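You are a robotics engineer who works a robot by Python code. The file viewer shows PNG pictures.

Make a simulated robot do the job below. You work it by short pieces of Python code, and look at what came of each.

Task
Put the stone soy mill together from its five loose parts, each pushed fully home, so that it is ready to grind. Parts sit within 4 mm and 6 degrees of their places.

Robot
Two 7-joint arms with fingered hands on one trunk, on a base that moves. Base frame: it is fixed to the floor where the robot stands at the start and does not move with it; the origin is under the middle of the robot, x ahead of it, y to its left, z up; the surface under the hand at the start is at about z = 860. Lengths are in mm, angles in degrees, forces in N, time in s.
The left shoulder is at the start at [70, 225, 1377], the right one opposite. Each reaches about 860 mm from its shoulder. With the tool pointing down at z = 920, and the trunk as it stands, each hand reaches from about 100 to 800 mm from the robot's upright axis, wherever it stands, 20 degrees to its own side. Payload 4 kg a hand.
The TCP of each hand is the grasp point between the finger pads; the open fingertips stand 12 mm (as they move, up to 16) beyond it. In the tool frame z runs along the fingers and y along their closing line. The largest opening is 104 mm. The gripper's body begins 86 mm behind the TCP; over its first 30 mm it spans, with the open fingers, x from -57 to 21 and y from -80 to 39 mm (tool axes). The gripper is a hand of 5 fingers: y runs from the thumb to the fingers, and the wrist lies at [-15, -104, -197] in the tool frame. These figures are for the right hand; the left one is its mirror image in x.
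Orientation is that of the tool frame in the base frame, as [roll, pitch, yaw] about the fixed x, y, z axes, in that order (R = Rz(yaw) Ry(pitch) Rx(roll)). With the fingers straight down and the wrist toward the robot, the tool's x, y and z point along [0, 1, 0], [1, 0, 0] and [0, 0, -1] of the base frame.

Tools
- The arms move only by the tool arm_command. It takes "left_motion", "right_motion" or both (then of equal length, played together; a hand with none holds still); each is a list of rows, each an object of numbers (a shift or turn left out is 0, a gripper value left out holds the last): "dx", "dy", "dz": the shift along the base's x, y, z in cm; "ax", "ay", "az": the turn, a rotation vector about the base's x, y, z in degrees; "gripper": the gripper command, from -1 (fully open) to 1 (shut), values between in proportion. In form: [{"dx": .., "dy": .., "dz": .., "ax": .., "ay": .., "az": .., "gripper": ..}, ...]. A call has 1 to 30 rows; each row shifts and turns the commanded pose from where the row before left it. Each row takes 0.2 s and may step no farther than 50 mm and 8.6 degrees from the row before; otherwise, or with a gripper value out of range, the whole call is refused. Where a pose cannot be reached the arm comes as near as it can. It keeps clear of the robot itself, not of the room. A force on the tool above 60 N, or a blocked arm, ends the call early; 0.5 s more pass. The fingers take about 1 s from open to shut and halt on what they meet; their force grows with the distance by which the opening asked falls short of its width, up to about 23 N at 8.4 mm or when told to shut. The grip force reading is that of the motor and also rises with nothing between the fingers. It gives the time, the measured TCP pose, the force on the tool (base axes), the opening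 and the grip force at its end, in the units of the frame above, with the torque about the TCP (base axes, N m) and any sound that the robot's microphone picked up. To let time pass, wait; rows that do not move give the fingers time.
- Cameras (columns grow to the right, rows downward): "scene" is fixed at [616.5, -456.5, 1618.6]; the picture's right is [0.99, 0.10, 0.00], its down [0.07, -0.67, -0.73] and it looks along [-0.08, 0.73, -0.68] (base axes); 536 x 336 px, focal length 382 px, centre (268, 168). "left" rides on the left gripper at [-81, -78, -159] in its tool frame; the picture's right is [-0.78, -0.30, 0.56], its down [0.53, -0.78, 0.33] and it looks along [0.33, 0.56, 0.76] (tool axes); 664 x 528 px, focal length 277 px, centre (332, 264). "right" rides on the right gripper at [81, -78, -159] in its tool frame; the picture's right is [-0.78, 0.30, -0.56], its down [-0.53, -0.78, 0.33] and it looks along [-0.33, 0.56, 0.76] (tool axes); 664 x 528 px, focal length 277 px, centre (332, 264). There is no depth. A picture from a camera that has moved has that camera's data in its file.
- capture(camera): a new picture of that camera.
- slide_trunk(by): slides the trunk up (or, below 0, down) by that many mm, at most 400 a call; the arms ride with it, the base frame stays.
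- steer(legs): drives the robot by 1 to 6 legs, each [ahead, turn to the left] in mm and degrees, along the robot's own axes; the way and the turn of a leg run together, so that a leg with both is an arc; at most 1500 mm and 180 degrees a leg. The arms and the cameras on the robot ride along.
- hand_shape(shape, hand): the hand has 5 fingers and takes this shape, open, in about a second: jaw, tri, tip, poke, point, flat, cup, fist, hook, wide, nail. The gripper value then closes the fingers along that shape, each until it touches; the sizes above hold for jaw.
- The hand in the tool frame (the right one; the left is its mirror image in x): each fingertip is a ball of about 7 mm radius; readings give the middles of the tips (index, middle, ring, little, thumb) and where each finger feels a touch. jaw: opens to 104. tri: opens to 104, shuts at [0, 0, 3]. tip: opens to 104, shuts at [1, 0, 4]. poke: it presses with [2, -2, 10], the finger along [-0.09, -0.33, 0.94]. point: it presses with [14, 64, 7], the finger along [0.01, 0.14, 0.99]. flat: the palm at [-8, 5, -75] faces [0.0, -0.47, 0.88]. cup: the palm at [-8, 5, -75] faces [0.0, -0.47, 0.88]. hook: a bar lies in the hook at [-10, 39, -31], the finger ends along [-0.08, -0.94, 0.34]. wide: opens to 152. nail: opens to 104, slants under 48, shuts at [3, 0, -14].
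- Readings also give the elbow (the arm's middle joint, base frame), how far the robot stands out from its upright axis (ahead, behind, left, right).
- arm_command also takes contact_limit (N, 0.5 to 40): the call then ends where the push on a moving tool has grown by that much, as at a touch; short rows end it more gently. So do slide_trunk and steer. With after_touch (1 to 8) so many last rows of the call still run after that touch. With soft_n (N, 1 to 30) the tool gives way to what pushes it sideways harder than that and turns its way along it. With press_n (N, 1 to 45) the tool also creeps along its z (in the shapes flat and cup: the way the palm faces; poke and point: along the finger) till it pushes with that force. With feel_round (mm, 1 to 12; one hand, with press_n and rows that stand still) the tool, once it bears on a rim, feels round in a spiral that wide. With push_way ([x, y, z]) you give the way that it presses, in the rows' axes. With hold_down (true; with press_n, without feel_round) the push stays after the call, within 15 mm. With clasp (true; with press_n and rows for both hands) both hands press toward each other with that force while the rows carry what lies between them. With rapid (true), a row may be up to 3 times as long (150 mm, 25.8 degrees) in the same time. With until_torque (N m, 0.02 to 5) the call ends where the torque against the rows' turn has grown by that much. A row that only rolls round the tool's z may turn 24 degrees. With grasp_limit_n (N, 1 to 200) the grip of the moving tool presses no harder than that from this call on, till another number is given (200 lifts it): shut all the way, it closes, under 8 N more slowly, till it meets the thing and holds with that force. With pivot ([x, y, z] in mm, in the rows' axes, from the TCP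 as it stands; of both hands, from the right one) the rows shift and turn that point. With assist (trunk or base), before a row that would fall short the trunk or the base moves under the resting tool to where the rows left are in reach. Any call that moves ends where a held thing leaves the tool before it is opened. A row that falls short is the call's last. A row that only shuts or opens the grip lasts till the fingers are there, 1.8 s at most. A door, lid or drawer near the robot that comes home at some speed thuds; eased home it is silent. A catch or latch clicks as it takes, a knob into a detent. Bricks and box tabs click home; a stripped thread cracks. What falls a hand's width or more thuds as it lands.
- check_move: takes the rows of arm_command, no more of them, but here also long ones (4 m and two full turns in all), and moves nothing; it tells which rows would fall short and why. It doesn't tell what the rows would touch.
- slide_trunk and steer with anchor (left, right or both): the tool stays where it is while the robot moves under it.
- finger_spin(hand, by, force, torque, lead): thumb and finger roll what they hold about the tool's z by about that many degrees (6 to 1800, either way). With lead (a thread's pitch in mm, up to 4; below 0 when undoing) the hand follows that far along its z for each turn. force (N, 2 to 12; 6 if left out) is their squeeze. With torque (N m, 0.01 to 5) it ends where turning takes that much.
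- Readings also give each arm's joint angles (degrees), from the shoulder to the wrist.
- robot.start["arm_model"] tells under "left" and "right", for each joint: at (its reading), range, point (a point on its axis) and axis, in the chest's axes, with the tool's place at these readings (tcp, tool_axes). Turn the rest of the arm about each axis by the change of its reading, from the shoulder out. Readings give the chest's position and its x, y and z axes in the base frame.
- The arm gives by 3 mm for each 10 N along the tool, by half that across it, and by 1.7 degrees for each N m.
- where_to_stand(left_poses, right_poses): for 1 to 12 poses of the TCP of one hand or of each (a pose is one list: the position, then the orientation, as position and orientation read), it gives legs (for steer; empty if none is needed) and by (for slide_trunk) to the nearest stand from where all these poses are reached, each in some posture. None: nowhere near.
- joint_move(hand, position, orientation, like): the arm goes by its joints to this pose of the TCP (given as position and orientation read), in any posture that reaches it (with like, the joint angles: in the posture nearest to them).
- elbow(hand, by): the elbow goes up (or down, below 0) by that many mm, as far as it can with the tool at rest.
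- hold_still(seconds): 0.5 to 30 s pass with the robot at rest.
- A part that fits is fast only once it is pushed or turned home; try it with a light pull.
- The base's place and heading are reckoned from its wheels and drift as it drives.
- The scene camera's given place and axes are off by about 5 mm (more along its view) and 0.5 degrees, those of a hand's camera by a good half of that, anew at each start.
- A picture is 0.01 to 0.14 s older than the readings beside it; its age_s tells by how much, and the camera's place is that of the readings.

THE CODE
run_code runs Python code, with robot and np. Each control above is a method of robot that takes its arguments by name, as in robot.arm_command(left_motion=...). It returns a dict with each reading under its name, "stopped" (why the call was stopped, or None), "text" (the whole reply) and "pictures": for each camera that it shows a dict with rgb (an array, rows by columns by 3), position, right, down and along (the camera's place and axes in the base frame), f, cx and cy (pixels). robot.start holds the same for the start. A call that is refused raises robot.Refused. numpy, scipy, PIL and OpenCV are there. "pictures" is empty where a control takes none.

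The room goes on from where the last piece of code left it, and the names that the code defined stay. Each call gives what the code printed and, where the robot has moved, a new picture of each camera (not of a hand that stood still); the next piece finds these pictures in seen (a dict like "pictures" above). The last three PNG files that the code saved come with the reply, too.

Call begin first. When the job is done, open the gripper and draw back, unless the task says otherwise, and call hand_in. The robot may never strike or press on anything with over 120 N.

Request:
begin()

```text
The code runs in /workdir/runs/start0.
time_s: 0.0
left_position: [509.5, 336.9, 1195.2]
left_orientation: [-180.0, 0.0, 90.0]
left_contact_force: [-0.1, -0.9, -0.3]
left_ft_torque: [0.0, -0.02, 0.0]
left_finger_gap: 103.3
left_finger_force: 0.1
left_shape: jaw
left_fingertips: [[-6.3, 57.5, 2.6], [10.8, 59.3, 3.8], [27.9, 60.1, 0.1], [43.8, 56.7, -19.2], [-0.2, -58.5, 1.4]]
left_joint angles: [30.4, 25.9, 8.7, 119.3, 29.1, -113.4, 6.0]
left_elbow: [237.8, 372.0, 1132.6]
right_position: [551.3, -21.0, 1164.3]
right_orientation: [-180.0, 0.0, 90.0]
right_contact_force: [-0.1, 0.0, -0.4]
right_ft_torque: [-0.02, -0.01, 0.0]
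right_finger_gap: 103.6
right_finger_force: 0.1
right_shape: jaw
right_fingertips: [[6.2, 57.4, 3.0], [-11.6, 58.9, 3.8], [-28.7, 59.1, -0.2], [-43.7, 56.7, -18.6], [-0.4, -58.9, 1.6]]
right_joint angles: [67.4, 19.6, -66.2, 105.0, -144.1, 98.8, -111.6]
right_elbow: [365.4, -318.5, 1263.1]
trunk travel left (down, up): [-872.0, 68.0]
robot x, y, heading: [0.4, -1.1, 0.1]
stands out: [627.0, 270.0, 438.0, 387.0]
chest position: [0.0, 0.4, 1376.9]
chest axes: [[1.0, 0.0, -0.0002], [0.0, 1.0, -0.0001], [0.0002, 0.0001, 1.0]]
at 0 s; pictures: scene, right, left
```

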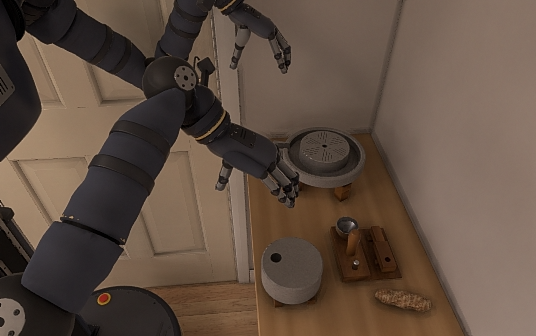

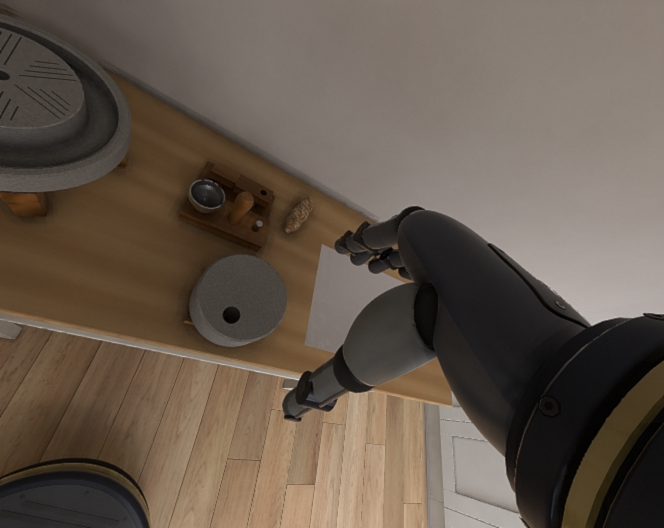

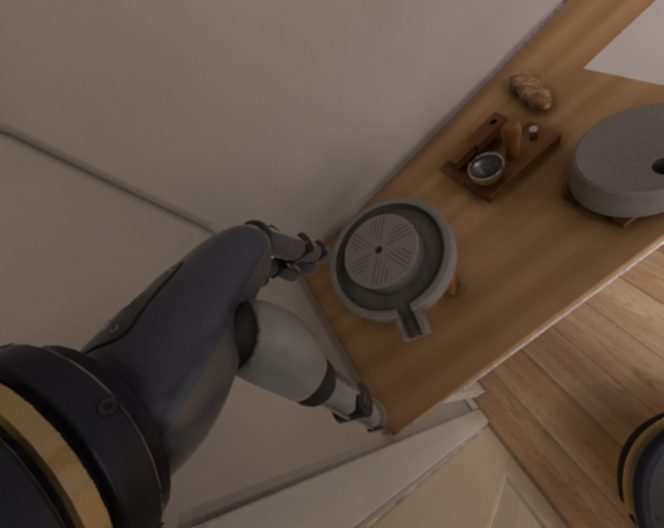

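```python
import numpy as np, cv2
from PIL import Image
print(robot.start.keys())
P=robot.start['pictures']
for k,v in P.items():
    print(k,{a:(b if a!='rgb' else b.shape) for a,b in v.items()})
def crop(pic,x0,y0,x1,y1,s,name,gain=1.0):
    im=pic['rgb'][y0:y1,x0:x1]
    im=cv2.resize(im,None,fx=s,fy=s,interpolation=cv2.INTER_CUBIC)
    im=np.clip(255*(im/255.)**(1/gain),0,255).astype(np.uint8)
    Image.fromarray(im).save(name)
crop(P['scene'],240,110,460,330,5,'a.png',1.4)
crop(P['right'],150,130,350,360,5,'b.png',1.4)
crop(P['left'],320,60,664,350,3,'c.png',1.4)
print(robot.start['arm_model'])
```

```text
dict_keys(['stopped', 'text', 'time_s', 'left_position', 'left_orientation', 'left_contact_force', 'left_ft_torque', 'left_finger_gap', 'left_finger_force', 'left_shape', 'left_fingertips', 'left_joint angles', 'left_elbow', 'right_position', 'right_orientation', 'right_contact_force', 'right_ft_torque', 'right_finger_gap', 'right_finger_force', 'right_shape', 'right_fingertips', 'right_joint angles', 'right_elbow', 'trunk travel left (down, up)', 'robot x, y, heading', 'stands out', 'chest position', 'chest axes', 'pictures', 'arm_model'])
scene {'position': array([ 616.5, -456.5, 1618.6]), 'right': array([0.9946, 0.1041, 0.    ]), 'down': array([ 0.0706, -0.6744, -0.735 ]), 'along': array([-0.0765,  0.731 , -0.6781]), 'f': 381.9, 'cx': 268.0, 'cy': 168.0, 'age_s': 0.106, 'rgb': (336, 536, 3)}
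right {'position': array([ 472. ,   61. , 1323.8]), 'right': array([ 0.2953, -0.7764,  0.5568]), 'down': array([-0.7761, -0.5349, -0.3342]), 'along': array([ 0.5572, -0.3334, -0.7606]), 'f': 276.7, 'cx': 332.0, 'cy': 264.0, 'age_s': 0.035, 'rgb': (528, 664, 3)}
left {'position': array([ 431.2,  256. , 1353.5]), 'right': array([-0.2962, -0.7768, -0.5556]), 'down': array([-0.7776,  0.5339, -0.3321]), 'along': array([ 0.5547,  0.3337, -0.7622]), 'f': 276.7, 'cx': 332.0, 'cy': 264.0, 'age_s': 0.035, 'rgb': (528, 664, 3)}
{'left': {'at': [30.44, 25.9, 8.73, 119.29, 29.11, -113.38, 5.96], 'range': [[-66.0, 170.0], [-23.0, 147.0], [-147.0, 147.0], [2.0, 144.0], [-164.0, 164.0], [-115.0, 115.0], [-172.0, 172.0]], 'point': [[69.7, 154.9, 0.1], [69.7, 224.9, 0.1], [114.9, 268.1, -76.7], [236.6, 371.8, -244.6], [301.2, 371.3, -166.8], [404.7, 351.3, 15.8], [437.7, 351.3, -28.1]], 'axis': [[0.0, -1.0, -0.0001], [0.862, 0.0, 0.5068], [-0.4559, -0.4369, 0.7754], [0.3496, -0.8891, -0.2954], [-0.4908, 0.0948, -0.8661], [-0.0829, -0.9946, -0.0619], [-0.6014, 0.0004, 0.799]], 'slides': [False, False, False, False, False, False, False], 'tcp': [509.0, 336.2, -181.5], 'tool_axes': [[0.0, 1.0, -0.0006], [1.0, 0.0, -0.0006], [-0.0006, -0.0006, -1.0]]}, 'right': {'at': [67.37, 19.61, -66.15, 105.04, -144.11, 98.78, -111.56], 'range': [[-66.0, 170.0], [-23.0, 147.0], [-147.0, 147.0], [2.0, 144.0], [-164.0, 164.0], [-115.0, 115.0], [-172.0, 172.0]], 'point': [[69.7, -155.1, 0.1], [69.7, -225.1, 0.1], [155.8, -258.3, -35.8], [365.5, -318.6, -114.4], [404.2, -229.5, -86.3], [446.0, -35.7, -14.5], [479.1, -35.7, -58.4]], 'axis': [[0.0, -1.0, -0.0001], [-0.3846, 0.0001, -0.9231], [0.8696, -0.3355, -0.3623], [0.2265, -0.381, 0.8964], [0.1981, 0.9191, 0.3406], [-0.7426, 0.3675, -0.5599], [0.602, 0.0,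 -0.7985]], 'slides': [False, False, False, False, False, False, False], 'tcp': [550.4, -20.7, -211.7], 'tool_axes': [[0.0, 1.0, 0.0], [1.0, 0.0, 0.0003], [0.0003, 0.0, -1.0]]}}
at 0 s; pictures: a.png, b.png, c.png
```

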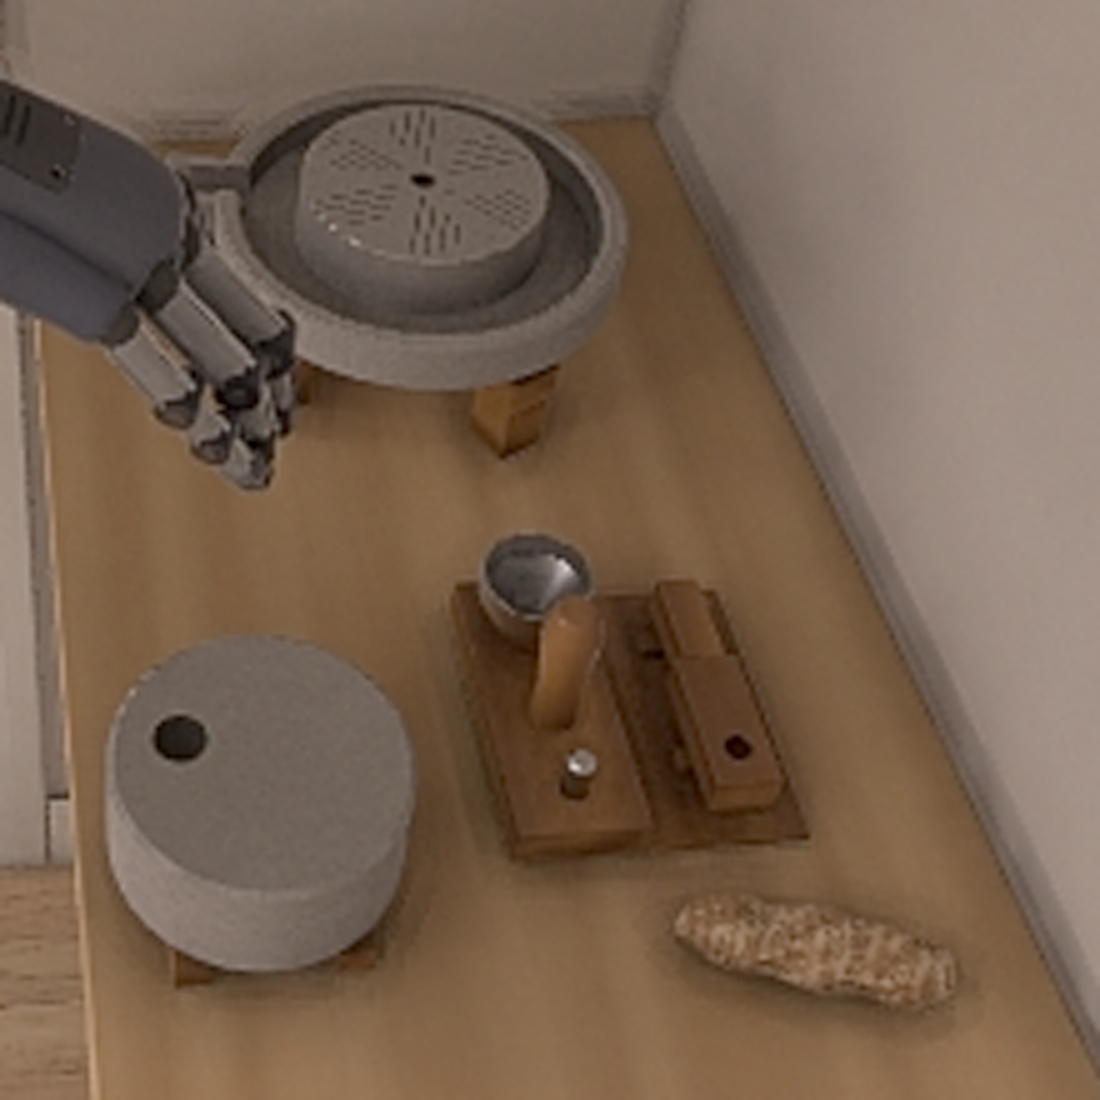

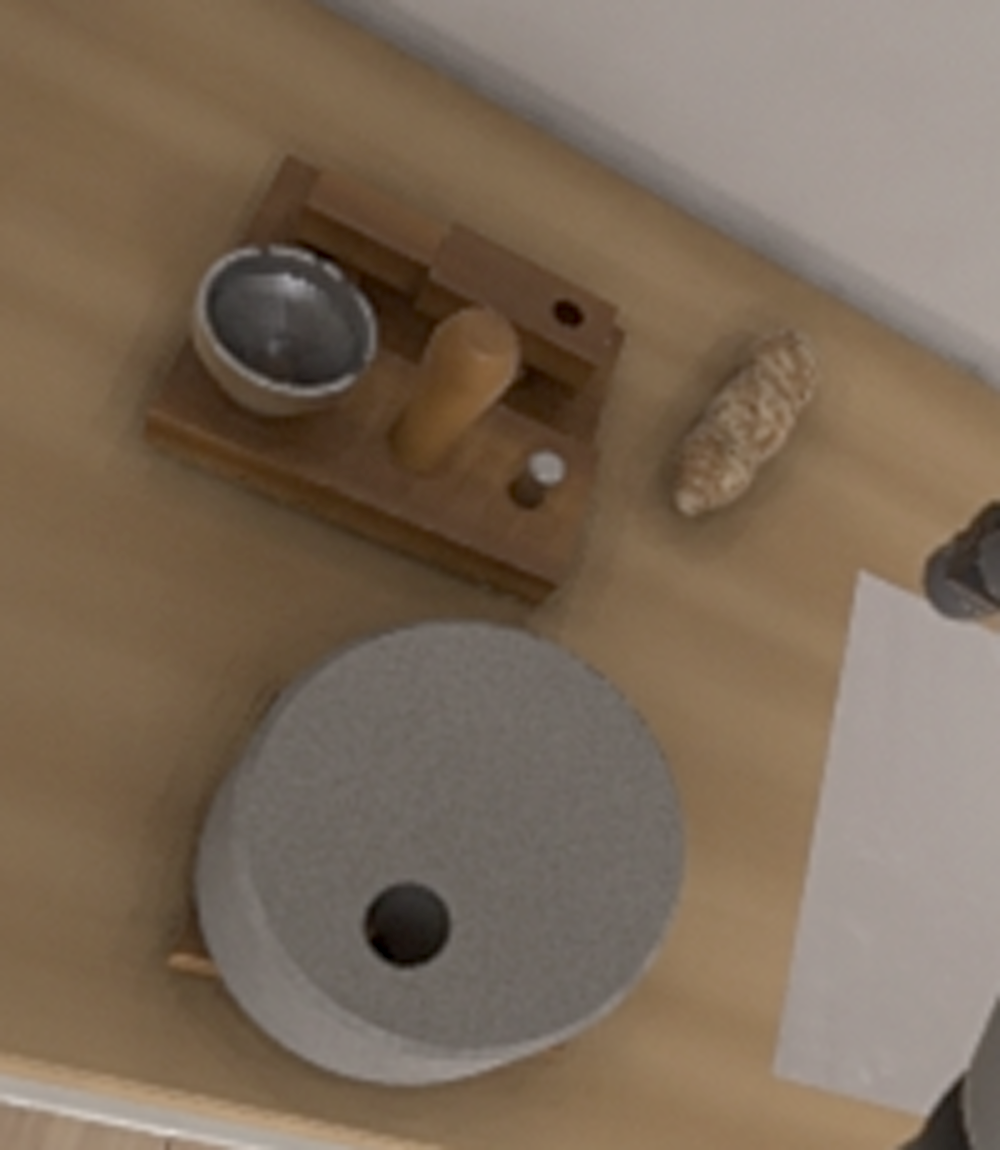

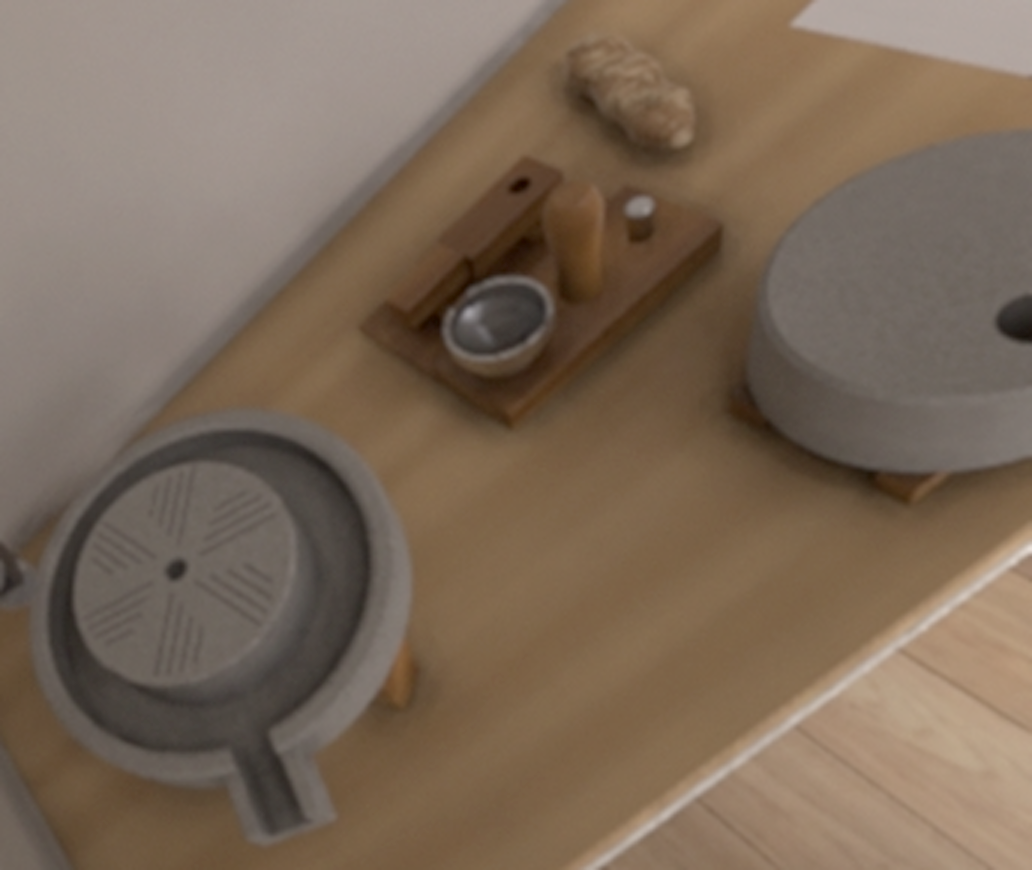

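```python
from scipy.spatial.transform import Rotation as Rot
def ray(pic,u,v):
    d=pic['along']+pic['right']*(u-pic['cx'])/pic['f']+pic['down']*(v-pic['cy'])/pic['f']
    return np.array(pic['position'],float),d/np.linalg.norm(d)
def onz(pic,u,v,z):
    o,d=ray(pic,u,v); return o+d*(z-o[2])/d[2]
def proj(pic,p):
    q=np.array(p,float)-pic['position']
    z=q@pic['along']
    return np.stack([pic['cx']+pic['f']*(q@pic['right'])/z, pic['cy']+pic['f']*(q@pic['down'])/z],-1)
def tri(obs):
    A=np.zeros((3,3));b=np.zeros(3)
    for pic,u,v in obs:
        o,d=ray(pic,u,v);M=np.eye(3)-np.outer(d,d);A+=M;b+=M@o
    p=np.linalg.solve(A,b)
    res=[np.round(proj(pic,p)-[u,v],1).tolist() for pic,u,v in obs]
    return np.round(p,1),res
S=lambda x,y:(P['scene'],240+x/5,110+y/5)
R_=lambda x,y:(P['right'],150+x/5,130+y/5)
L_=lambda x,y:(P['left'],320+x/3,60+y/3)
print('pin top',tri([S(582,764),R_(546,467),L_(640,207)]))
print('pin bot',tri([S(574,788),R_(527,493),L_(638,233)]))
print('feed',tri([S(181,737),R_(407,924),L_(1025,318)]))
print('arm hole',tri([S(738,746),R_(567,313),L_(519,184)]))
print('bed hole',tri([S(423,180),(P['right'],3,75),L_(177,570)]))
print('funnel',tri([S(536,574),R_(287,316),L_(498,316)]))
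print('handle top',tri([S(574,612),R_(485,332),L_(574,197)]))
print('rack corner',tri([S(512,858),R_(541,603),L_(720,250)]))
print('rack corner top',tri([S(519,838),R_(558,583),L_(722,228)]))
print('paper',tri([R_(862,571),L_(791,25)]))
```

```text
pin top (array([759.5,  34.5, 900.9]), [[0.1, -0.3], [-0.5, 2.5], [-2.1, -1.3]])
pin bot (array([759.3,  34.9, 880.9]), [[0.2, -0.2], [-0.8, 2.0], [-1.5, -1.4]])
feed (array([585.9,   5.3, 935.8]), [[0.2, 0.2], [-1.5, 1.3], [-0.8, -1.7]])
arm hole (array([831.1,  57.6, 891.7]), [[0.0, -0.4], [-0.3, 2.2], [-1.7, -1.0]])
bed hole (array([682.4, 336.7, 975.5]), [[-0.6, 0.3], [-0.7, 3.8], [-2.6, -2.3]])
funnel (array([740.8, 125.2, 917.8]), [[-0.2, -0.4], [0.2, 2.9], [-2.5, -1.1]])
handle top (array([749.9,  74.4, 955.6]), [[-0.0, -0.4], [-0.7, 3.4], [-2.7, -1.9]])
rack corner (array([733.5,   8.7, 861.7]), [[0.2, -0.1], [-1.2, 2.3], [-1.9, -1.9]])
rack corner top (array([734.4,   8.6, 878.7]), [[0.2, -0.2], [-1.1, 2.6], [-2.2, -1.9]])
paper (array([ 832.1, -101. ,  864.8]), [[-1.2, 1.7], [-1.5, -2.1]])
at 0 s; pictures: none, as the robot has not moved
```

```python
print('table far corner',onz(*S(655,120),860),onz(*S(1100,1075),860),onz(*S(35,130),860),onz(*S(95,1100),860))
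def fitcirc(pts):
    pts=np.array(pts)[:,:2]
    A=np.c_[2*pts,np.ones(len(pts))];b=(pts**2).sum(1)
    s=np.linalg.lstsq(A,b,rcond=None)[0];r=np.sqrt(s[2]+s[0]**2+s[1]**2)
    return np.round(s[:2],1),round(r,1),np.round(np.linalg.norm(pts-s[:2],axis=1)-r,1)
print('stone scene',fitcirc([onz(*S(*p),936) for p in [(260,635),(112,750),(413,770),(270,892),(160,850),(380,850),(160,665),(360,675)]]))
print('stone right',fitcirc([onz(*R_(*p),936) for p in [(460,620),(685,850),(470,1053),(235,820),(290,970),(300,685),(620,700),(630,985)]]))
print('bed',fitcirc([onz(*S(*p),975.5) for p in [(423,104),(298,190),(550,190),(425,263),(335,235),(520,235)]]))
print('basin',fitcirc([onz(*S(*p),950) for p in [(423,86),(628,225),(425,350),(300,318),(570,305),(280,118)]]))
print('funnel',fitcirc([onz(*R_(*p),918) for p in [(197,305),(377,335),(270,246),(300,395)]]))
print('arm', [onz(*S(*p),892).round(1) for p in [(667,657),(735,655),(781,786),(710,790),(655,583),(697,581),(727,654),(680,657)]])

ST={}
def upd(r):
    for k,v in r.items():
        if k not in('pictures',): ST[k]=v
    return r
upd(robot.start)
def pose(h):
    return np.array(ST[h+'_position'],float),Rot.from_euler('xyz',ST[h+'_orientation'],degrees=True)
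def show(h=None):
    for hh in ([h] if h else ['left','right']):
        print(hh,ST[hh+'_position'],ST[hh+'_orientation'],'F',ST[hh+'_contact_force'],'T',ST[hh+'_ft_torque'],'gap',ST[hh+'_finger_gap'],'gf',ST[hh+'_finger_force'],'J',ST[hh+'_joint angles'])
    print('t',ST['time_s'],'stopped',ST['stopped'])
def mkrows(dp,rv,step=30,astep=6,n=None,g=None):
    dp=np.array(dp,float);rv=np.array(rv,float)
    if n is None: n=max(1,int(np.ceil(np.linalg.norm(dp)/step-1e-9)),int(np.ceil(np.linalg.norm(rv)/astep-1e-9)))
    rows=[dict(dx=dp[0]/n/10,dy=dp[1]/n/10,dz=dp[2]/n/10,ax=rv[0]/n,ay=rv[1]/n,az=rv[2]/n) for i in range(n)]
    if g is not None:
        for r in rows:r['gripper']=g
    return rows
def delta(h,p=None,R=None):
    p0,R0=pose(h)
    dp=np.zeros(3) if p is None else np.array(p,float)-p0
    rv=np.zeros(3) if R is None else (R*R0.inv()).as_rotvec(degrees=True)
    return dp,rv
def cmd(h,rows,**kw):
    return upd(robot.arm_command(**{h+'_motion':rows},**kw))
def goto(h,p=None,R=None,step=30,astep=6,g=None,**kw):
    dp,rv=delta(h,p,R)
    rows=mkrows(dp,rv,step,astep,g=g)
    while rows:
        r=cmd(h,rows[:30],**kw);rows=rows[30:]
        if r['stopped']: print('STOP',r['stopped']);break
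    return r
def chk(h,p=None,R=None):
    dp,rv=delta(h,p,R)
    r=robot.check_move(**{h+'_motion':mkrows(dp,rv,45,8)[:30]})
    return r['text']
RD=Rot.from_euler('xyz',[180,0,90],degrees=True)
def Rz(a):return Rot.from_euler('z',a,degrees=True)
def Ry(a):return Rot.from_euler('y',a,degrees=True)
def Rx(a):return Rot.from_euler('x',a,degrees=True)
print(chk('right',[700,-20,1050],RD))
print(chk('right',[700,-50,1050],Rz(90)*RD))
print(chk('right',[700,-50,1050],Rz(60)*RD))
print(chk('left',[700,120,1050],Rz(-90)*RD))
```

```text
table far corner [846.13923296 557.72993525 860.        ] [966.7241327  -64.84998882 860.        ] [447.79421356 505.46143402 860.        ] [ 562.86220965 -117.41195316  860.        ]
stone scene (array([ 6.198e+02, -6.000e-01]), np.float64(62.1), array([ 0.4,  0.4,  0.6, -0.1, -1.1,  0.7,  0.5, -1.6]))
stone right (array([622.4,  -0. ]), np.float64(63.6), array([ 0.7,  1. , -0.6,  0.8, -0.2, -0.5, -1.3,  0.1]))
bed (array([682.9, 338.6]), np.float64(66.3), array([-0.3, -0.1,  1.4,  0.6,  0.2, -1.8]))
basin (array([684.2, 345.4]), np.float64(109.1), array([ 1.7,  2.7,  1.3,  2.2, -5.3, -2.8]))
funnel (array([744.4, 126.7]), np.float64(26.6), array([-0.1, -0.1,  0.1,  0.1]))
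arm [array([804.1, 102.3, 892. ]), array([835.7, 106.7, 892. ]), array([847. ,  37.4, 892. ]), array([815.9,  32.2, 892. ]), array([802.6, 145.8, 892. ]), array([822.8, 149.2, 892. ]), array([832. , 106.9, 892. ]), array([810.1, 102.9, 892. ])]
every row is in reach
right fingertips at the last pose, as now bent (base frame): [[757.0, -14.0, 1047.0], [758.0, -31.0, 1046.0], [758.0, -48.0, 1050.0], [756.0, -63.0, 1069.0], [640.0, -20.0, 1048.0]]
right hand would fall short: row 7, 8, 9, 10, 11, 12 (row 7: joint 7 at its end (1 is at the shoulder); short by 12.0 mm and 6.0 degrees; no clear posture reaches the last pose from here; it does with the base 100.0 mm ahead and 0.0 to the left; it does with the tool turned by [0.0, -30.0, 0.0] degrees about the base axes; with assist the robot looks for a place from which the rows are in reach)
right fingertips at the last pose, as now bent (base frame): [[693.0, 9.0, 1048.0], [710.0, 10.0, 1047.0], [727.0, 10.0, 1051.0], [742.0, 8.0, 1070.0], [699.0, -108.0, 1049.0]]
right hand would fall short: row 6, 7, 8 (row 6: joint 7 at its end (1 is at the shoulder); short by 7.0 mm and 2.0 degrees; another posture of the arm reaches the last pose; with assist the robot looks for a place from which the rows are in reach)
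right fingertips at the last pose, as now bent (base frame): [[723.0, 4.0, 1047.0], [738.0, -4.0, 1046.0], [753.0, -12.0, 1050.0], [765.0, -22.0, 1069.0], [670.0, -100.0, 1048.0]]
left hand would fall short: row 12 (row 12: the arm is stretched; short by 15.0 mm and 4.0 degrees; no clear posture reaches the last pose from here; it does with the base 100.0 mm ahead and 0.0 to the left; it does with the tool turned by [21.0, -21.0, 0.0] degrees about the base axes; with assist the robot looks for a place from which the rows are in reach)
left fingertips at the last pose, as now bent (base frame): [[694.0, 61.0, 1047.0], [711.0, 60.0, 1046.0], [728.0, 59.0, 1050.0], [743.0, 62.0, 1069.0], [700.0, 178.0, 1048.0]]
at 0 s; pictures: scene
```

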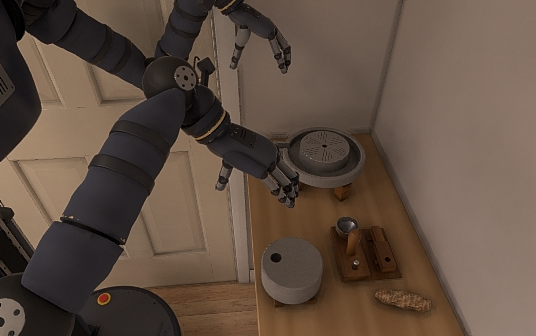

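```python
sc=P['scene']
print('door floor',[onz(sc,u,v,0).round() for u,v in [(240,282),(160,286),(255,283)]])
print('left cam floor',[onz(P['left'],u,v,0).round() for u,v in [(488,425),(520,480),(545,520),(480,385)]])
print('right cam base',[onz(P['right'],u,v,250).round() for u,v in [(60,459),(148,515),(110,470),(0,478)]])
print('table front edge', [onz(P['right'],u,v,860).round() for u,v in [(0,316),(225,358),(450,403)]], [onz(P['left'],u,v,860).round() for u,v in [(392,437),(660,243)]])
print('back edge',[onz(P['right'],u,v,860).round() for u,v in [(215,131),(345,207)]], [onz(P['left'],u,v,860).round() for u,v in [(303,272),(565,5),(380,190)]])
crop(sc,0,0,536,336,2,'a.png',1.6)
crop(P['right'],0,0,664,528,2,'b.png',1.4)
crop(P['left'],0,0,664,528,2,'c.png',1.4)
for h in ['left','right']:
    for yaw in [-30,10,40]:
        r=robot.where_to_stand(**{h+'_poses':[[*p,*(Rz(yaw)*RD).as_euler('xyz',degrees=True)] for p in [[760,35,890],[683,338,990],[830,70,880],[683,338,1080],[621,0,920]]]})
        print(h,yaw,r['text'])
```

```text
door floor [array([385., 485.,   0.]), array([ 16., 425.,   0.]), array([456., 487.,   0.])]
left cam floor [array([362., 476.,   0.]), array([186., 471.,   0.]), array([ 76., 464.,   0.]), array([494., 426.,   0.])]
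right cam base [array([277.,  98., 250.]), array([ 215., -165.,  250.]), array([282., -19., 250.]), array([219., 178., 250.])]
table front edge [array([490., 216., 860.]), array([548., -30., 860.]), array([ 669., -565.,  860.])] [array([433., 482., 860.]), array([524.,  34., 860.])]
back edge [array([919., 201., 860.]), array([ 981., -120.,  860.])] [array([821., 554., 860.]), array([ 986., -184.,  860.]), array([887., 292., 860.])]
left -30 legs: [[225.0, 0.0]]
by: -100.0
left 10 legs: [[225.0, 0.0]]
by: -100.0
left 40 legs: [[0.0, -18.4], [237.2, 0.0], [0.0, 18.4]]
by: -100.0
right -30 legs: [[0.0, 18.4], [237.2, 0.0], [0.0, 11.6]]
by: -100.0
right 10 legs: [[0.0, 26.6], [335.4, 0.0], [0.0, -26.6]]
by: 0.0
right 40 legs: [[0.0, 14.0], [309.2, 0.0], [0.0, -14.0]]
by: 0.0
at 0 s; pictures: scene, a.png, b.png, c.png
```

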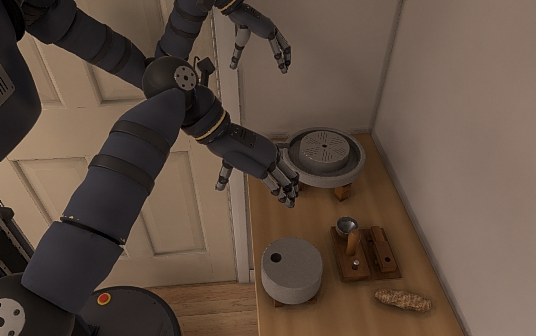

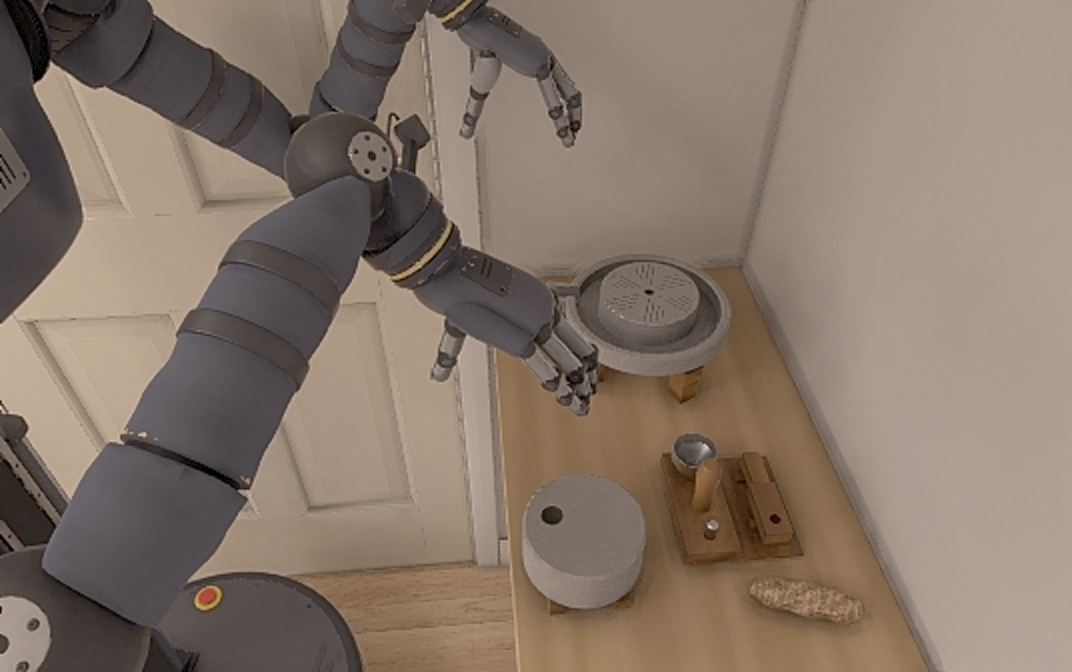

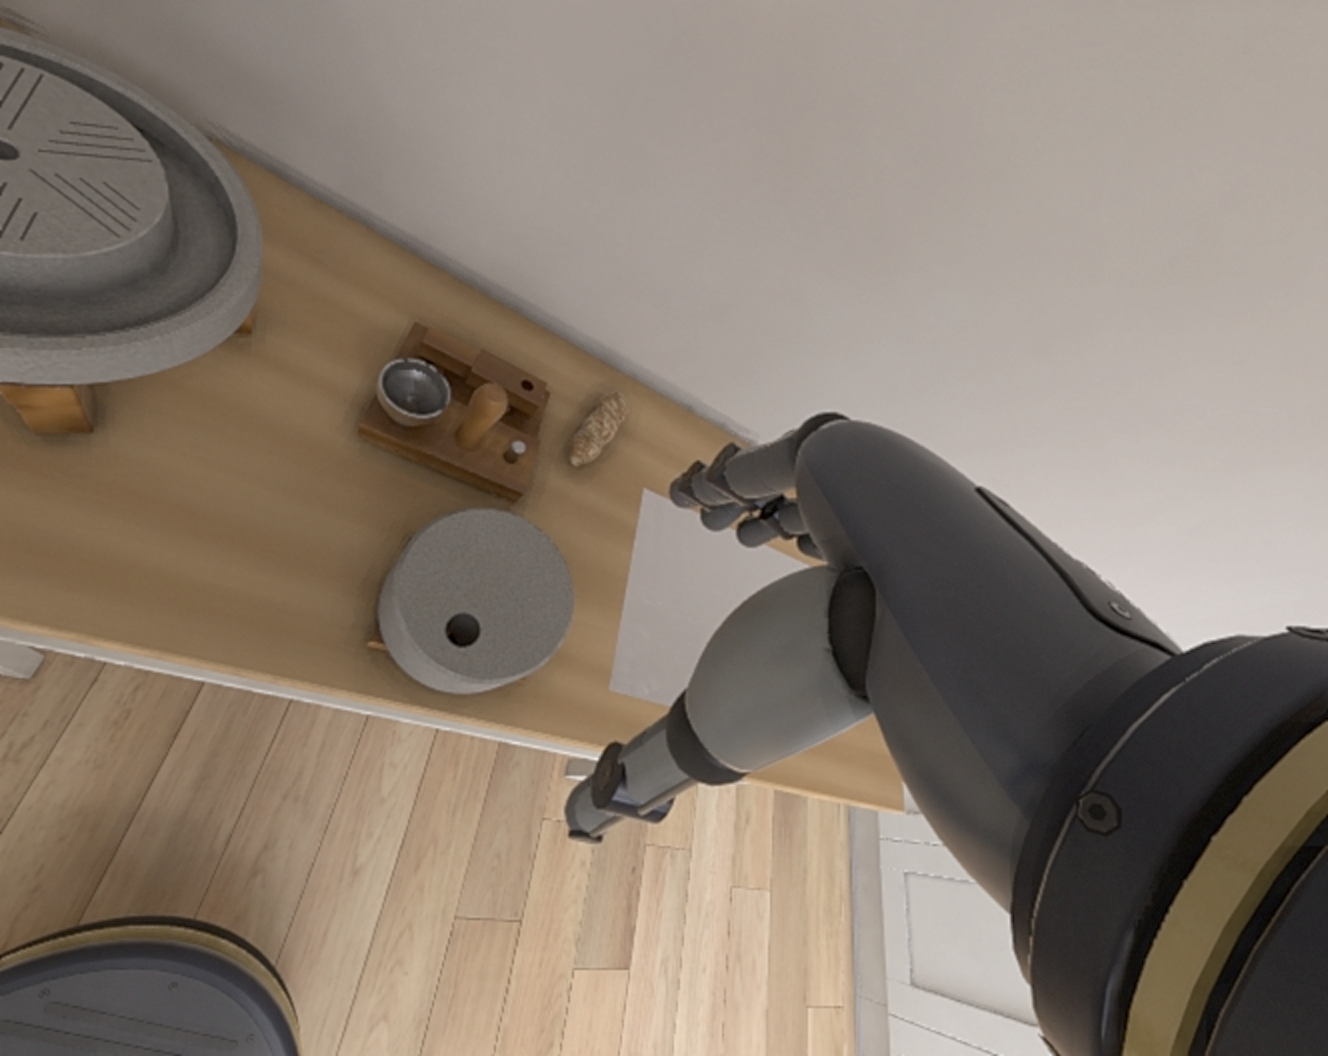

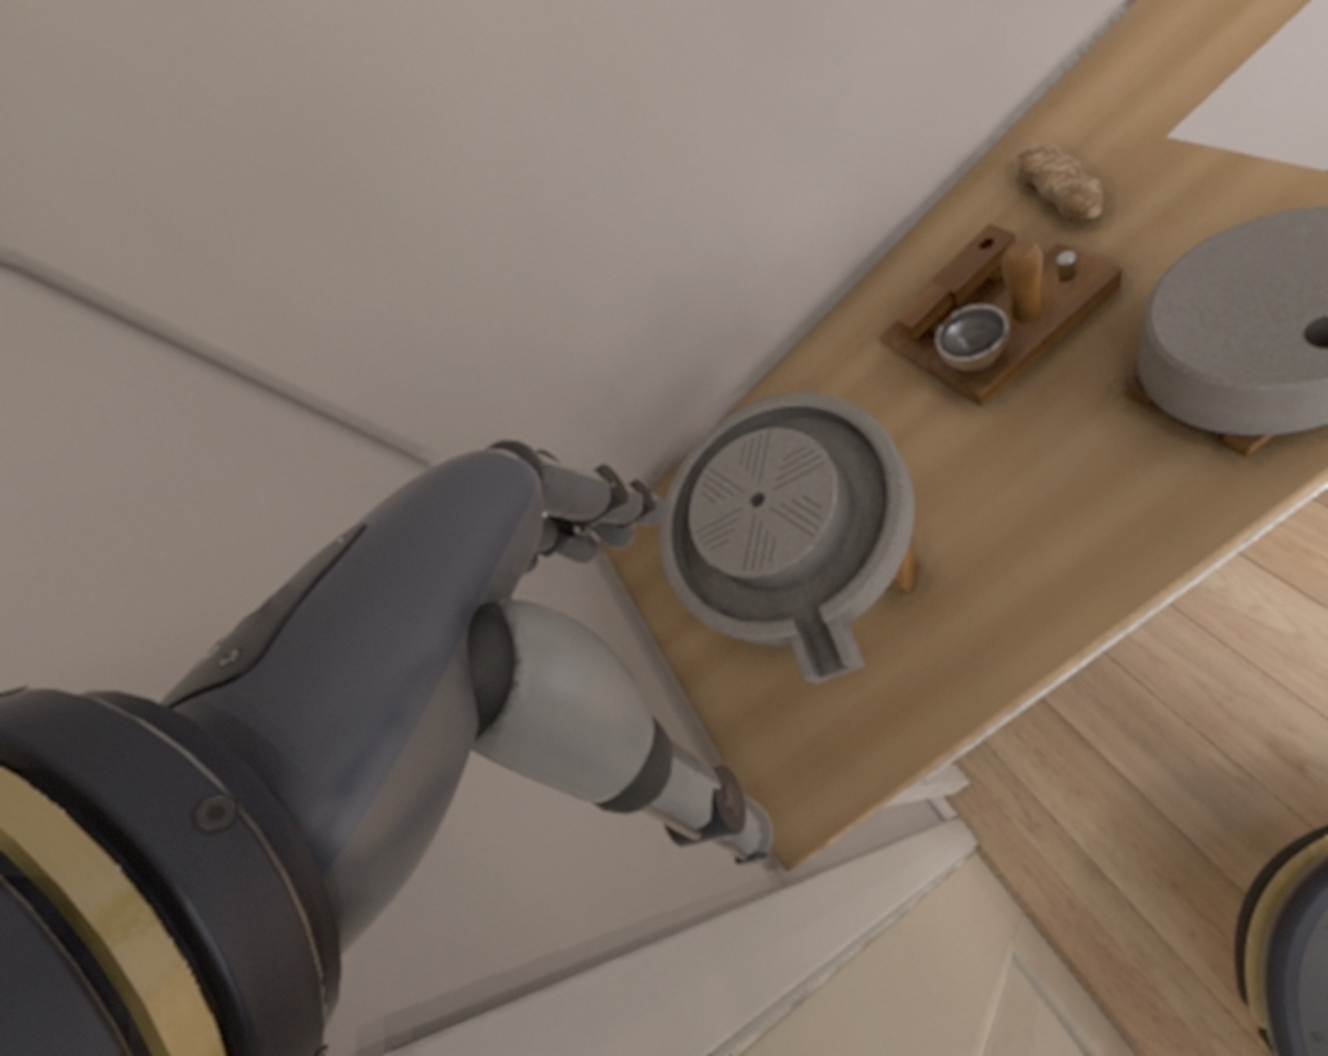

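```python
from scipy.optimize import least_squares
AM=robot.start['arm_model']
def fk(h,q):
    m=AM[h];R=np.eye(3);t=np.zeros(3);pts=[]
    for i in range(7):
        a=np.array(m['axis'][i]);a=a/np.linalg.norm(a);p=np.array(m['point'][i])
        pts.append(R@p+t)
        Ri=Rot.from_rotvec(a*np.radians(q[i]-m['at'][i])).as_matrix()
        t=R@(p-Ri@p)+t;R=R@Ri
    return R@np.array(m['tcp'])+t,R@np.array(m['tool_axes']).T,np.array(pts)
def ik(h,p,R,base,zc,q0=None,n=6,seed=0):
    Rb=Rz(base[2]).as_matrix();o=np.array([base[0],base[1],zc])
    pc=Rb.T@(np.array(p)-o);Rc=Rb.T@R.as_matrix()
    rg=np.array(AM[h]['range']);mid=rg.mean(1);half=(rg[:,1]-rg[:,0])/2
    def f(q):
        t,Rm,_=fk(h,q)
        return np.r_[t-pc,3*np.degrees(Rot.from_matrix(Rm@Rc.T).as_rotvec()),0.5*((q-mid)/half)**3]
    rs=np.random.RandomState(seed);out=[]
    for k in range(n):
        qq=np.array(q0,float) if (q0 is not None and k==0) else mid+half*rs.uniform(-.7,.7,7)
        s=least_squares(f,np.clip(qq,rg[:,0]+.1,rg[:,1]-.1),bounds=(rg[:,0],rg[:,1]),max_nfev=60)
        e=np.linalg.norm(s.fun[:6])
        if e<1.5:
            out.append((round(float(np.min(half-abs(s.x-mid)))),s.x.round(),(Rb@fk(h,s.x)[2][3]+o).round()))
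    return out
for q in [[0,5,0,20,0,0,0],[-10,5,0,40,0,0,0],[-20,5,0,60,0,0,0],[-20,5,0,60,90,0,0],[-20,5,0,60,0,0,90],[-20,5,0,60,0,0,-90]]:
    t,Rm,pts=fk('left',q);print(q,t.round(),Rot.from_matrix(Rm).as_euler('xyz',degrees=True).round(),pts[3].round(),pts[5].round(),(t+Rm@[-81,-78,-159]).round())
import time
t0=time.time()
qR=ST['right_joint angles']
for base in [(230,70,17),(230,70,30)]:
  print(base)
  for p,yaw in [([760,35,890],10),([828,70,882],10),([683,338,1000],10),([683,338,1120],40),([621,0,915],45),([621,0,915],10),([700,240,1003],10),([683,338,1020],-25)]:
    print(p,yaw,ik('right',p,Rz(yaw)*RD,base,1377,qR,n=1))
print(time.time()-t0)
```

```text
[0, 5, 0, 20, 0, 0, 0] [ 219.  284. -845.] [-163.   -5.   90.] [  90.  254. -329.] [ 177.  280. -626.] [ 191.  188. -678.]
[-10, 5, 0, 40, 0, 0, 0] [ 250.  277. -814.] [-173.   -5.   89.] [  32.  254. -327.] [ 170.  275. -605.] [ 191.  183. -654.]
[-20, 5, 0, 60, 0, 0, 0] [ 275.  266. -758.] [177.  -5.  88.] [ -24.  254. -316.] [ 160.  269. -565.] [ 186.  175. -610.]
[-20, 5, 0, 60, 90, 0, 0] [ 313.  242. -727.] [-149.   40.  174.] [ -24.  254. -316.] [ 160.  269. -565.] [ 264.  261. -540.]
[-20, 5, 0, 60, 0, 0, 90] [ 313.  242. -727.] [-149.   40.  174.] [ -24.  254. -316.] [ 160.  269. -565.] [ 264.  262. -540.]
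[-20, 5, 0, 60, 0, 0, -90] [ 292.  315. -740.] [-137.  -40.   -6.] [ -24.  254. -316.] [ 160.  269. -565.] [ 117.  280. -662.]
(230, 70, 17)
[760, 35, 890] 10 [(0, array([  69.,   40., -118.,  102., -164.,   58.,  -72.]), array([ 652., -246., 1273.]))]
[828, 70, 882] 10 [(6, array([  61.,   35., -102.,   85., -158.,   53.,  -89.]), array([ 647., -218., 1236.]))]
[683, 338, 1000] 10 [(16, array([  79.,   -7., -110.,   80., -136.,   78.,  -72.]), array([ 650.,   22., 1306.]))]
[683, 338, 1120] 40 [(28, array([  92.,    5., -102.,   95., -127.,   66., -101.]), array([ 681.,  -37., 1382.]))]
[621, 0, 915] 45 [(0, array([  -6.,   51.,  -38.,  125., -164.,   51., -151.]), array([ 429., -363., 1158.]))]
[621, 0, 915] 10 []
[700, 240, 1003] 10 [(18, array([  74.,   12., -104.,   99., -146.,   84.,  -75.]), array([ 676.,  -83., 1282.]))]
[683, 338, 1020] -25 [(6, array([  79.,  -17., -107.,   64., -123.,   96.,  -51.]), array([ 618.,   74., 1310.]))]
(230, 70, 30)
[760, 35, 890] 10 []
[828, 70, 882] 10 [(1, array([  51.,   53.,  -93.,   96., -163.,   56.,  -84.]), array([ 674., -222., 1241.]))]
[683, 338, 1000] 10 [(26, array([  79.,    9., -110.,   93., -138.,   84.,  -64.]), array([ 699.,   40., 1310.]))]
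[683, 338, 1120] 40 [(27, array([  79.,   23.,  -88.,  107., -137.,   81., -103.]), array([ 723.,  -31., 1317.]))]
[621, 0, 915] 45 [(0, array([ -37.,   40.,   -6.,  130., -164.,   48., -162.]), array([ 390., -341., 1162.]))]
[621, 0, 915] 10 []
[700, 240, 1003] 10 [(20, array([  80.,   26., -112.,  111., -144.,   85.,  -62.]), array([ 726.,  -52., 1316.]))]
[683, 338, 1020] -25 [(17, array([  82.,   -1., -110.,   80., -119.,   98.,  -40.]), array([ 674.,   93., 1327.]))]
2.7504923343658447
at 0 s; pictures: none, as the robot has not moved
```

```python
qF=[50,20,-50,90,20,-70,40]
for base in [(200,40,11),(230,70,17),(150,30,11)]:
  print(base)
  for p,yaw in [([760,35,890],10),([828,70,882],10),([683,338,1000],10),([683,338,1120],40),([621,0,915],45),([621,0,915],10),([700,240,1003],10),([683,338,1020],-25),([683,338,1020],70),([700,240,1150],10)]:
    print(p,yaw,ik('right',p,Rz(yaw)*RD,base,1377,qF,n=1))
print(ik('right',[500,-100,1130],RD,(0,0,0),1377,qF,n=8))
```

```text
(200, 40, 11)
[760, 35, 890] 10 [(49, array([ 32.,  26., -61.,  89.,   9., -65.,  61.]), array([ 504., -264., 1126.]))]
[828, 70, 882] 10 [(41, array([ 43.,  18., -66.,  69.,  15., -56.,  59.]), array([ 548., -206., 1149.]))]
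[683, 338, 1000] 10 [(6, array([ 62., -17., -88.,  60.,  24., -80.,  83.]), array([ 558.,   -3., 1231.]))]
[683, 338, 1120] 40 [(17, array([ 80.,  -6., -88.,  77.,  48., -70.,  60.]), array([ 615.,  -51., 1318.]))]
[621, 0, 915] 45 [(28, array([ 19.,  45., -59., 116.,  20., -53.,  32.]), array([ 440., -370., 1149.]))]
[621, 0, 915] 10 [(26, array([ 17.,  37., -61., 118.,  -2., -78.,  69.]), array([ 433., -331., 1117.]))]
[700, 240, 1003] 10 [(24, array([ 55.,   1., -79.,  83.,  18., -86.,  78.]), array([ 576., -102., 1189.]))]
[683, 338, 1020] -25 []
[683, 338, 1020] 70 [(19, array([ 64.,  -4., -82.,  67.,  54., -52.,  14.]), array([ 593.,  -68., 1236.]))]
[700, 240, 1150] 10 [(25, array([ 92.,   2., -98.,  92.,  55., -84.,  95.]), array([ 635.,  -99., 1387.]))]
(230, 70, 17)
[760, 35, 890] 10 [(42, array([ 23.,  38., -56., 102.,   7., -66.,  66.]), array([ 528., -275., 1134.]))]
[828, 70, 882] 10 [(54, array([ 33.,  31., -58.,  85.,  12., -61.,  62.]), array([ 567., -223., 1137.]))]
[683, 338, 1000] 10 [(19, array([ 63.,  -4., -91.,  80.,  26., -88.,  94.]), array([ 6.300e+02, -1.000e+00,  1.227e+03]))]
[683, 338, 1120] 40 [(29, array([ 81.,   6., -91.,  95.,  47., -75.,  71.]), array([ 679.,  -44., 1327.]))]
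[621, 0, 915] 45 [(19, array([  8.,  58., -56., 125.,  12., -48.,  44.]), array([ 478., -374., 1193.]))]
[621, 0, 915] 10 [(17, array([  7.,  48., -58., 127.,  -7., -77.,  77.]), array([ 466., -337., 1146.]))]
[700, 240, 1003] 10 [(20, array([ 48.,  12., -76.,  99.,  13., -95.,  81.]), array([ 615., -101., 1164.]))]
[683, 338, 1020] -25 [(7, array([  71.,  -16.,  -98.,   64.,   44., -101.,  124.]), array([ 613.,   65., 1275.]))]
[683, 338, 1020] 70 [(32, array([ 58.,   9., -77.,  86.,  44., -59.,  22.]), array([ 641.,  -75., 1205.]))]
[700, 240, 1150] 10 [(16, array([ 81.,  14., -86., 108.,  45., -99.,  95.]), array([ 687.,  -90., 1327.]))]
(150, 30, 11)
[760, 35, 890] 10 [(46, array([ 39.,  23., -63.,  77.,  14., -59.,  58.]), array([ 483., -248., 1142.]))]
[828, 70, 882] 10 [(34, array([ 50.,  11., -68.,  52.,  22., -49.,  54.]), array([ 521., -175., 1172.]))]
[683, 338, 1000] 10 [(2, array([ 64., -21., -86.,  45.,  27., -71.,  77.]), array([ 501.,   10., 1248.]))]
[683, 338, 1120] 40 [(14, array([ 79.,  -9., -86.,  64.,  51., -65.,  50.]), array([ 559.,  -47., 1319.]))]
[621, 0, 915] 45 [(36, array([ 25.,  42., -58., 108.,  27., -52.,  26.]), array([ 416., -358., 1147.]))]
[621, 0, 915] 10 [(34, array([ 24.,  35., -62., 110.,   4., -74.,  67.]), array([ 415., -325., 1124.]))]
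[700, 240, 1003] 10 [(22, array([ 63.,  -1., -85.,  72.,  27., -77.,  79.]), array([ 547.,  -97., 1230.]))]
[683, 338, 1020] -25 []
[683, 338, 1020] 70 [(14, array([ 67.,  -9., -81.,  50.,  65., -48.,   0.]), array([ 540.,  -49., 1254.]))]
[700, 240, 1150] 10 [(24, array([ 89.,   1., -94.,  81.,  53., -81.,  85.]), array([ 583., -102., 1371.]))]
[(21, array([ 65.,  37., -71., 122.,  38., -94.,  74.]), array([ 320., -410., 1265.])), (17, array([ 57.,  35., -62., 122.,  34., -98.,  68.]), array([ 311., -398., 1231.])), (22, array([  90.,   39., -100.,  122., -132.,   79.,  -90.]), array([ 339., -417., 1376.])), (22, array([ 85.,  39., -94., 122.,  46., -82.,  87.]), array([ 337., -419., 1353.])), (4, array([  27.,    4.,  -25.,  122.,   -0., -111.,   25.]), array([ 236., -241., 1092.]))]
at 0 s; pictures: none, as the robot has not moved
```

```python
s=ik('right',[500,-180,1150],RD,(0,0,0),1377,[50,35,-60,115,30,-90,60],n=1);print(s)
try:
    r=upd(robot.joint_move(hand='right',position=[500,-180,1150],orientation=[180,0,90],like=[float(x) for x in s[0][1]]))
    print(r['text'])
except Exception as e: print(e)
```

```text
[(18, array([ 63.,  52., -65., 126.,  44., -88.,  66.]), array([ 270., -472., 1286.]))]
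time_s: 5.3
left_position: [509.3, 337.0, 1194.9]
left_orientation: [-180.0, 0.0, 90.0]
left_contact_force: [-0.3, -0.2, 0.6]
left_ft_torque: [-0.04, 0.0, -0.04]
left_finger_gap: 103.3
left_finger_force: 0.0
left_shape: jaw
left_fingertips: [[-6.3, 57.5, 2.6], [10.8, 59.3, 3.8], [27.9, 60.1, 0.1], [43.8, 56.7, -19.2], [-0.2, -58.5, 1.4]]
left_joint angles: [30.0, 25.8, 8.8, 119.2, 29.0, -112.9, 5.9]
left_elbow: [234.6, 371.3, 1131.7]
right_position: [498.5, -180.5, 1149.3]
right_orientation: [-179.9, -0.3, 89.9]
right_contact_force: [0.2, -0.2, 0.9]
right_ft_torque: [0.0, 0.01, 0.03]
right_finger_gap: 103.9
right_finger_force: 0.0
right_shape: jaw
right_fingertips: [[6.2, 57.4, 3.0], [-11.6, 58.9, 3.8], [-28.0, 59.4, 0.5], [-43.7, 56.7, -18.6], [-0.4, -58.9, 1.6]]
right_joint angles: [60.6, 50.9, -62.2, 125.7, 43.5, -88.6, 65.1]
right_elbow: [267.0, -466.1, 1275.7]
trunk travel left (down, up): [-872.0, 68.0]
robot x, y, heading: [0.4, -1.1, 0.1]
stands out: [585.0, 270.0, 438.0, 544.0]
chest position: [-0.2, 0.4, 1378.9]
chest axes: [[1.0, 0.0, 0.0001], [0.0, 1.0, 0.0], [-0.0001, 0.0, 1.0]]
at 5 s; pictures: scene, right
```

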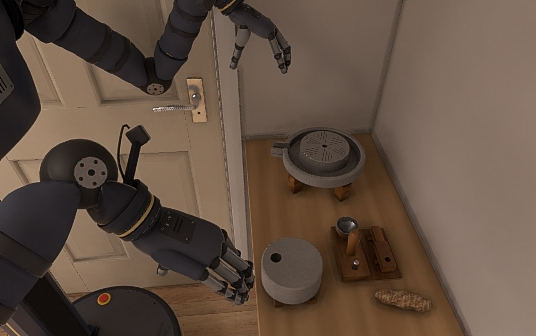

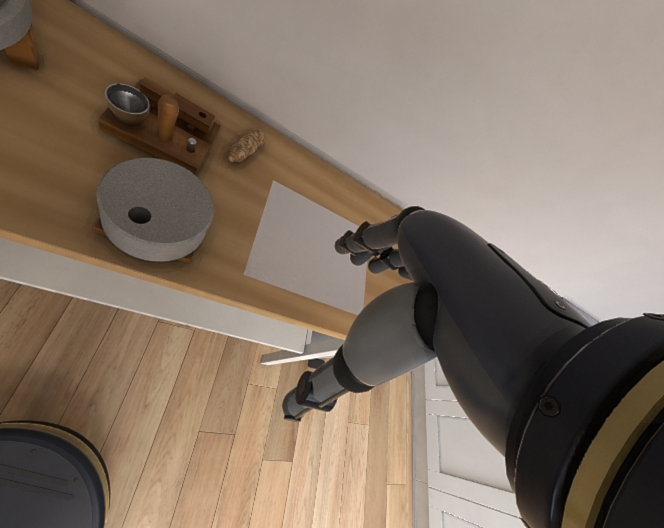

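```python
P1=dict(seen)
def onplane(pic,u,v,p0,n):
    o,d=ray(pic,u,v);n=np.array(n,float);return o+d*((np.array(p0)-o)@n)/(d@n)
nw=np.array([-np.sin(np.radians(10.5)),np.cos(np.radians(10.5)),0])
print(onplane(P1['scene'],195,100,[385,485,0],nw).round(),[onplane(P1['scene'],u,v,np.array([385,485,0])-55*nw,nw).round() for u,v in [(192,108),(152,108)]])
print(tri([(P['right'],283,389),(P1['right'],261,363)]),onz(P1['right'],261,363,0),onz(P1['right'],335,352,0))
crop(P1['right'],180,260,420,440,4,'a.png',1.2)
crop(P['right'],0,280,400,460,3,'b.png',1.2)
```

```text
[ 305.  470. 1008.] [array([ 311.,  415., 1018.]), array([ 204.,  396., 1023.])]
(array([ 674.9, -514.1,   -3.7]), [[0.0, -0.0], [-0.0, 0.0]]) [ 674.37795806 -512.96793519    0.        ] [ 888.92764235 -874.02702038    0.        ]
at 5 s; pictures: a.png, b.png
```

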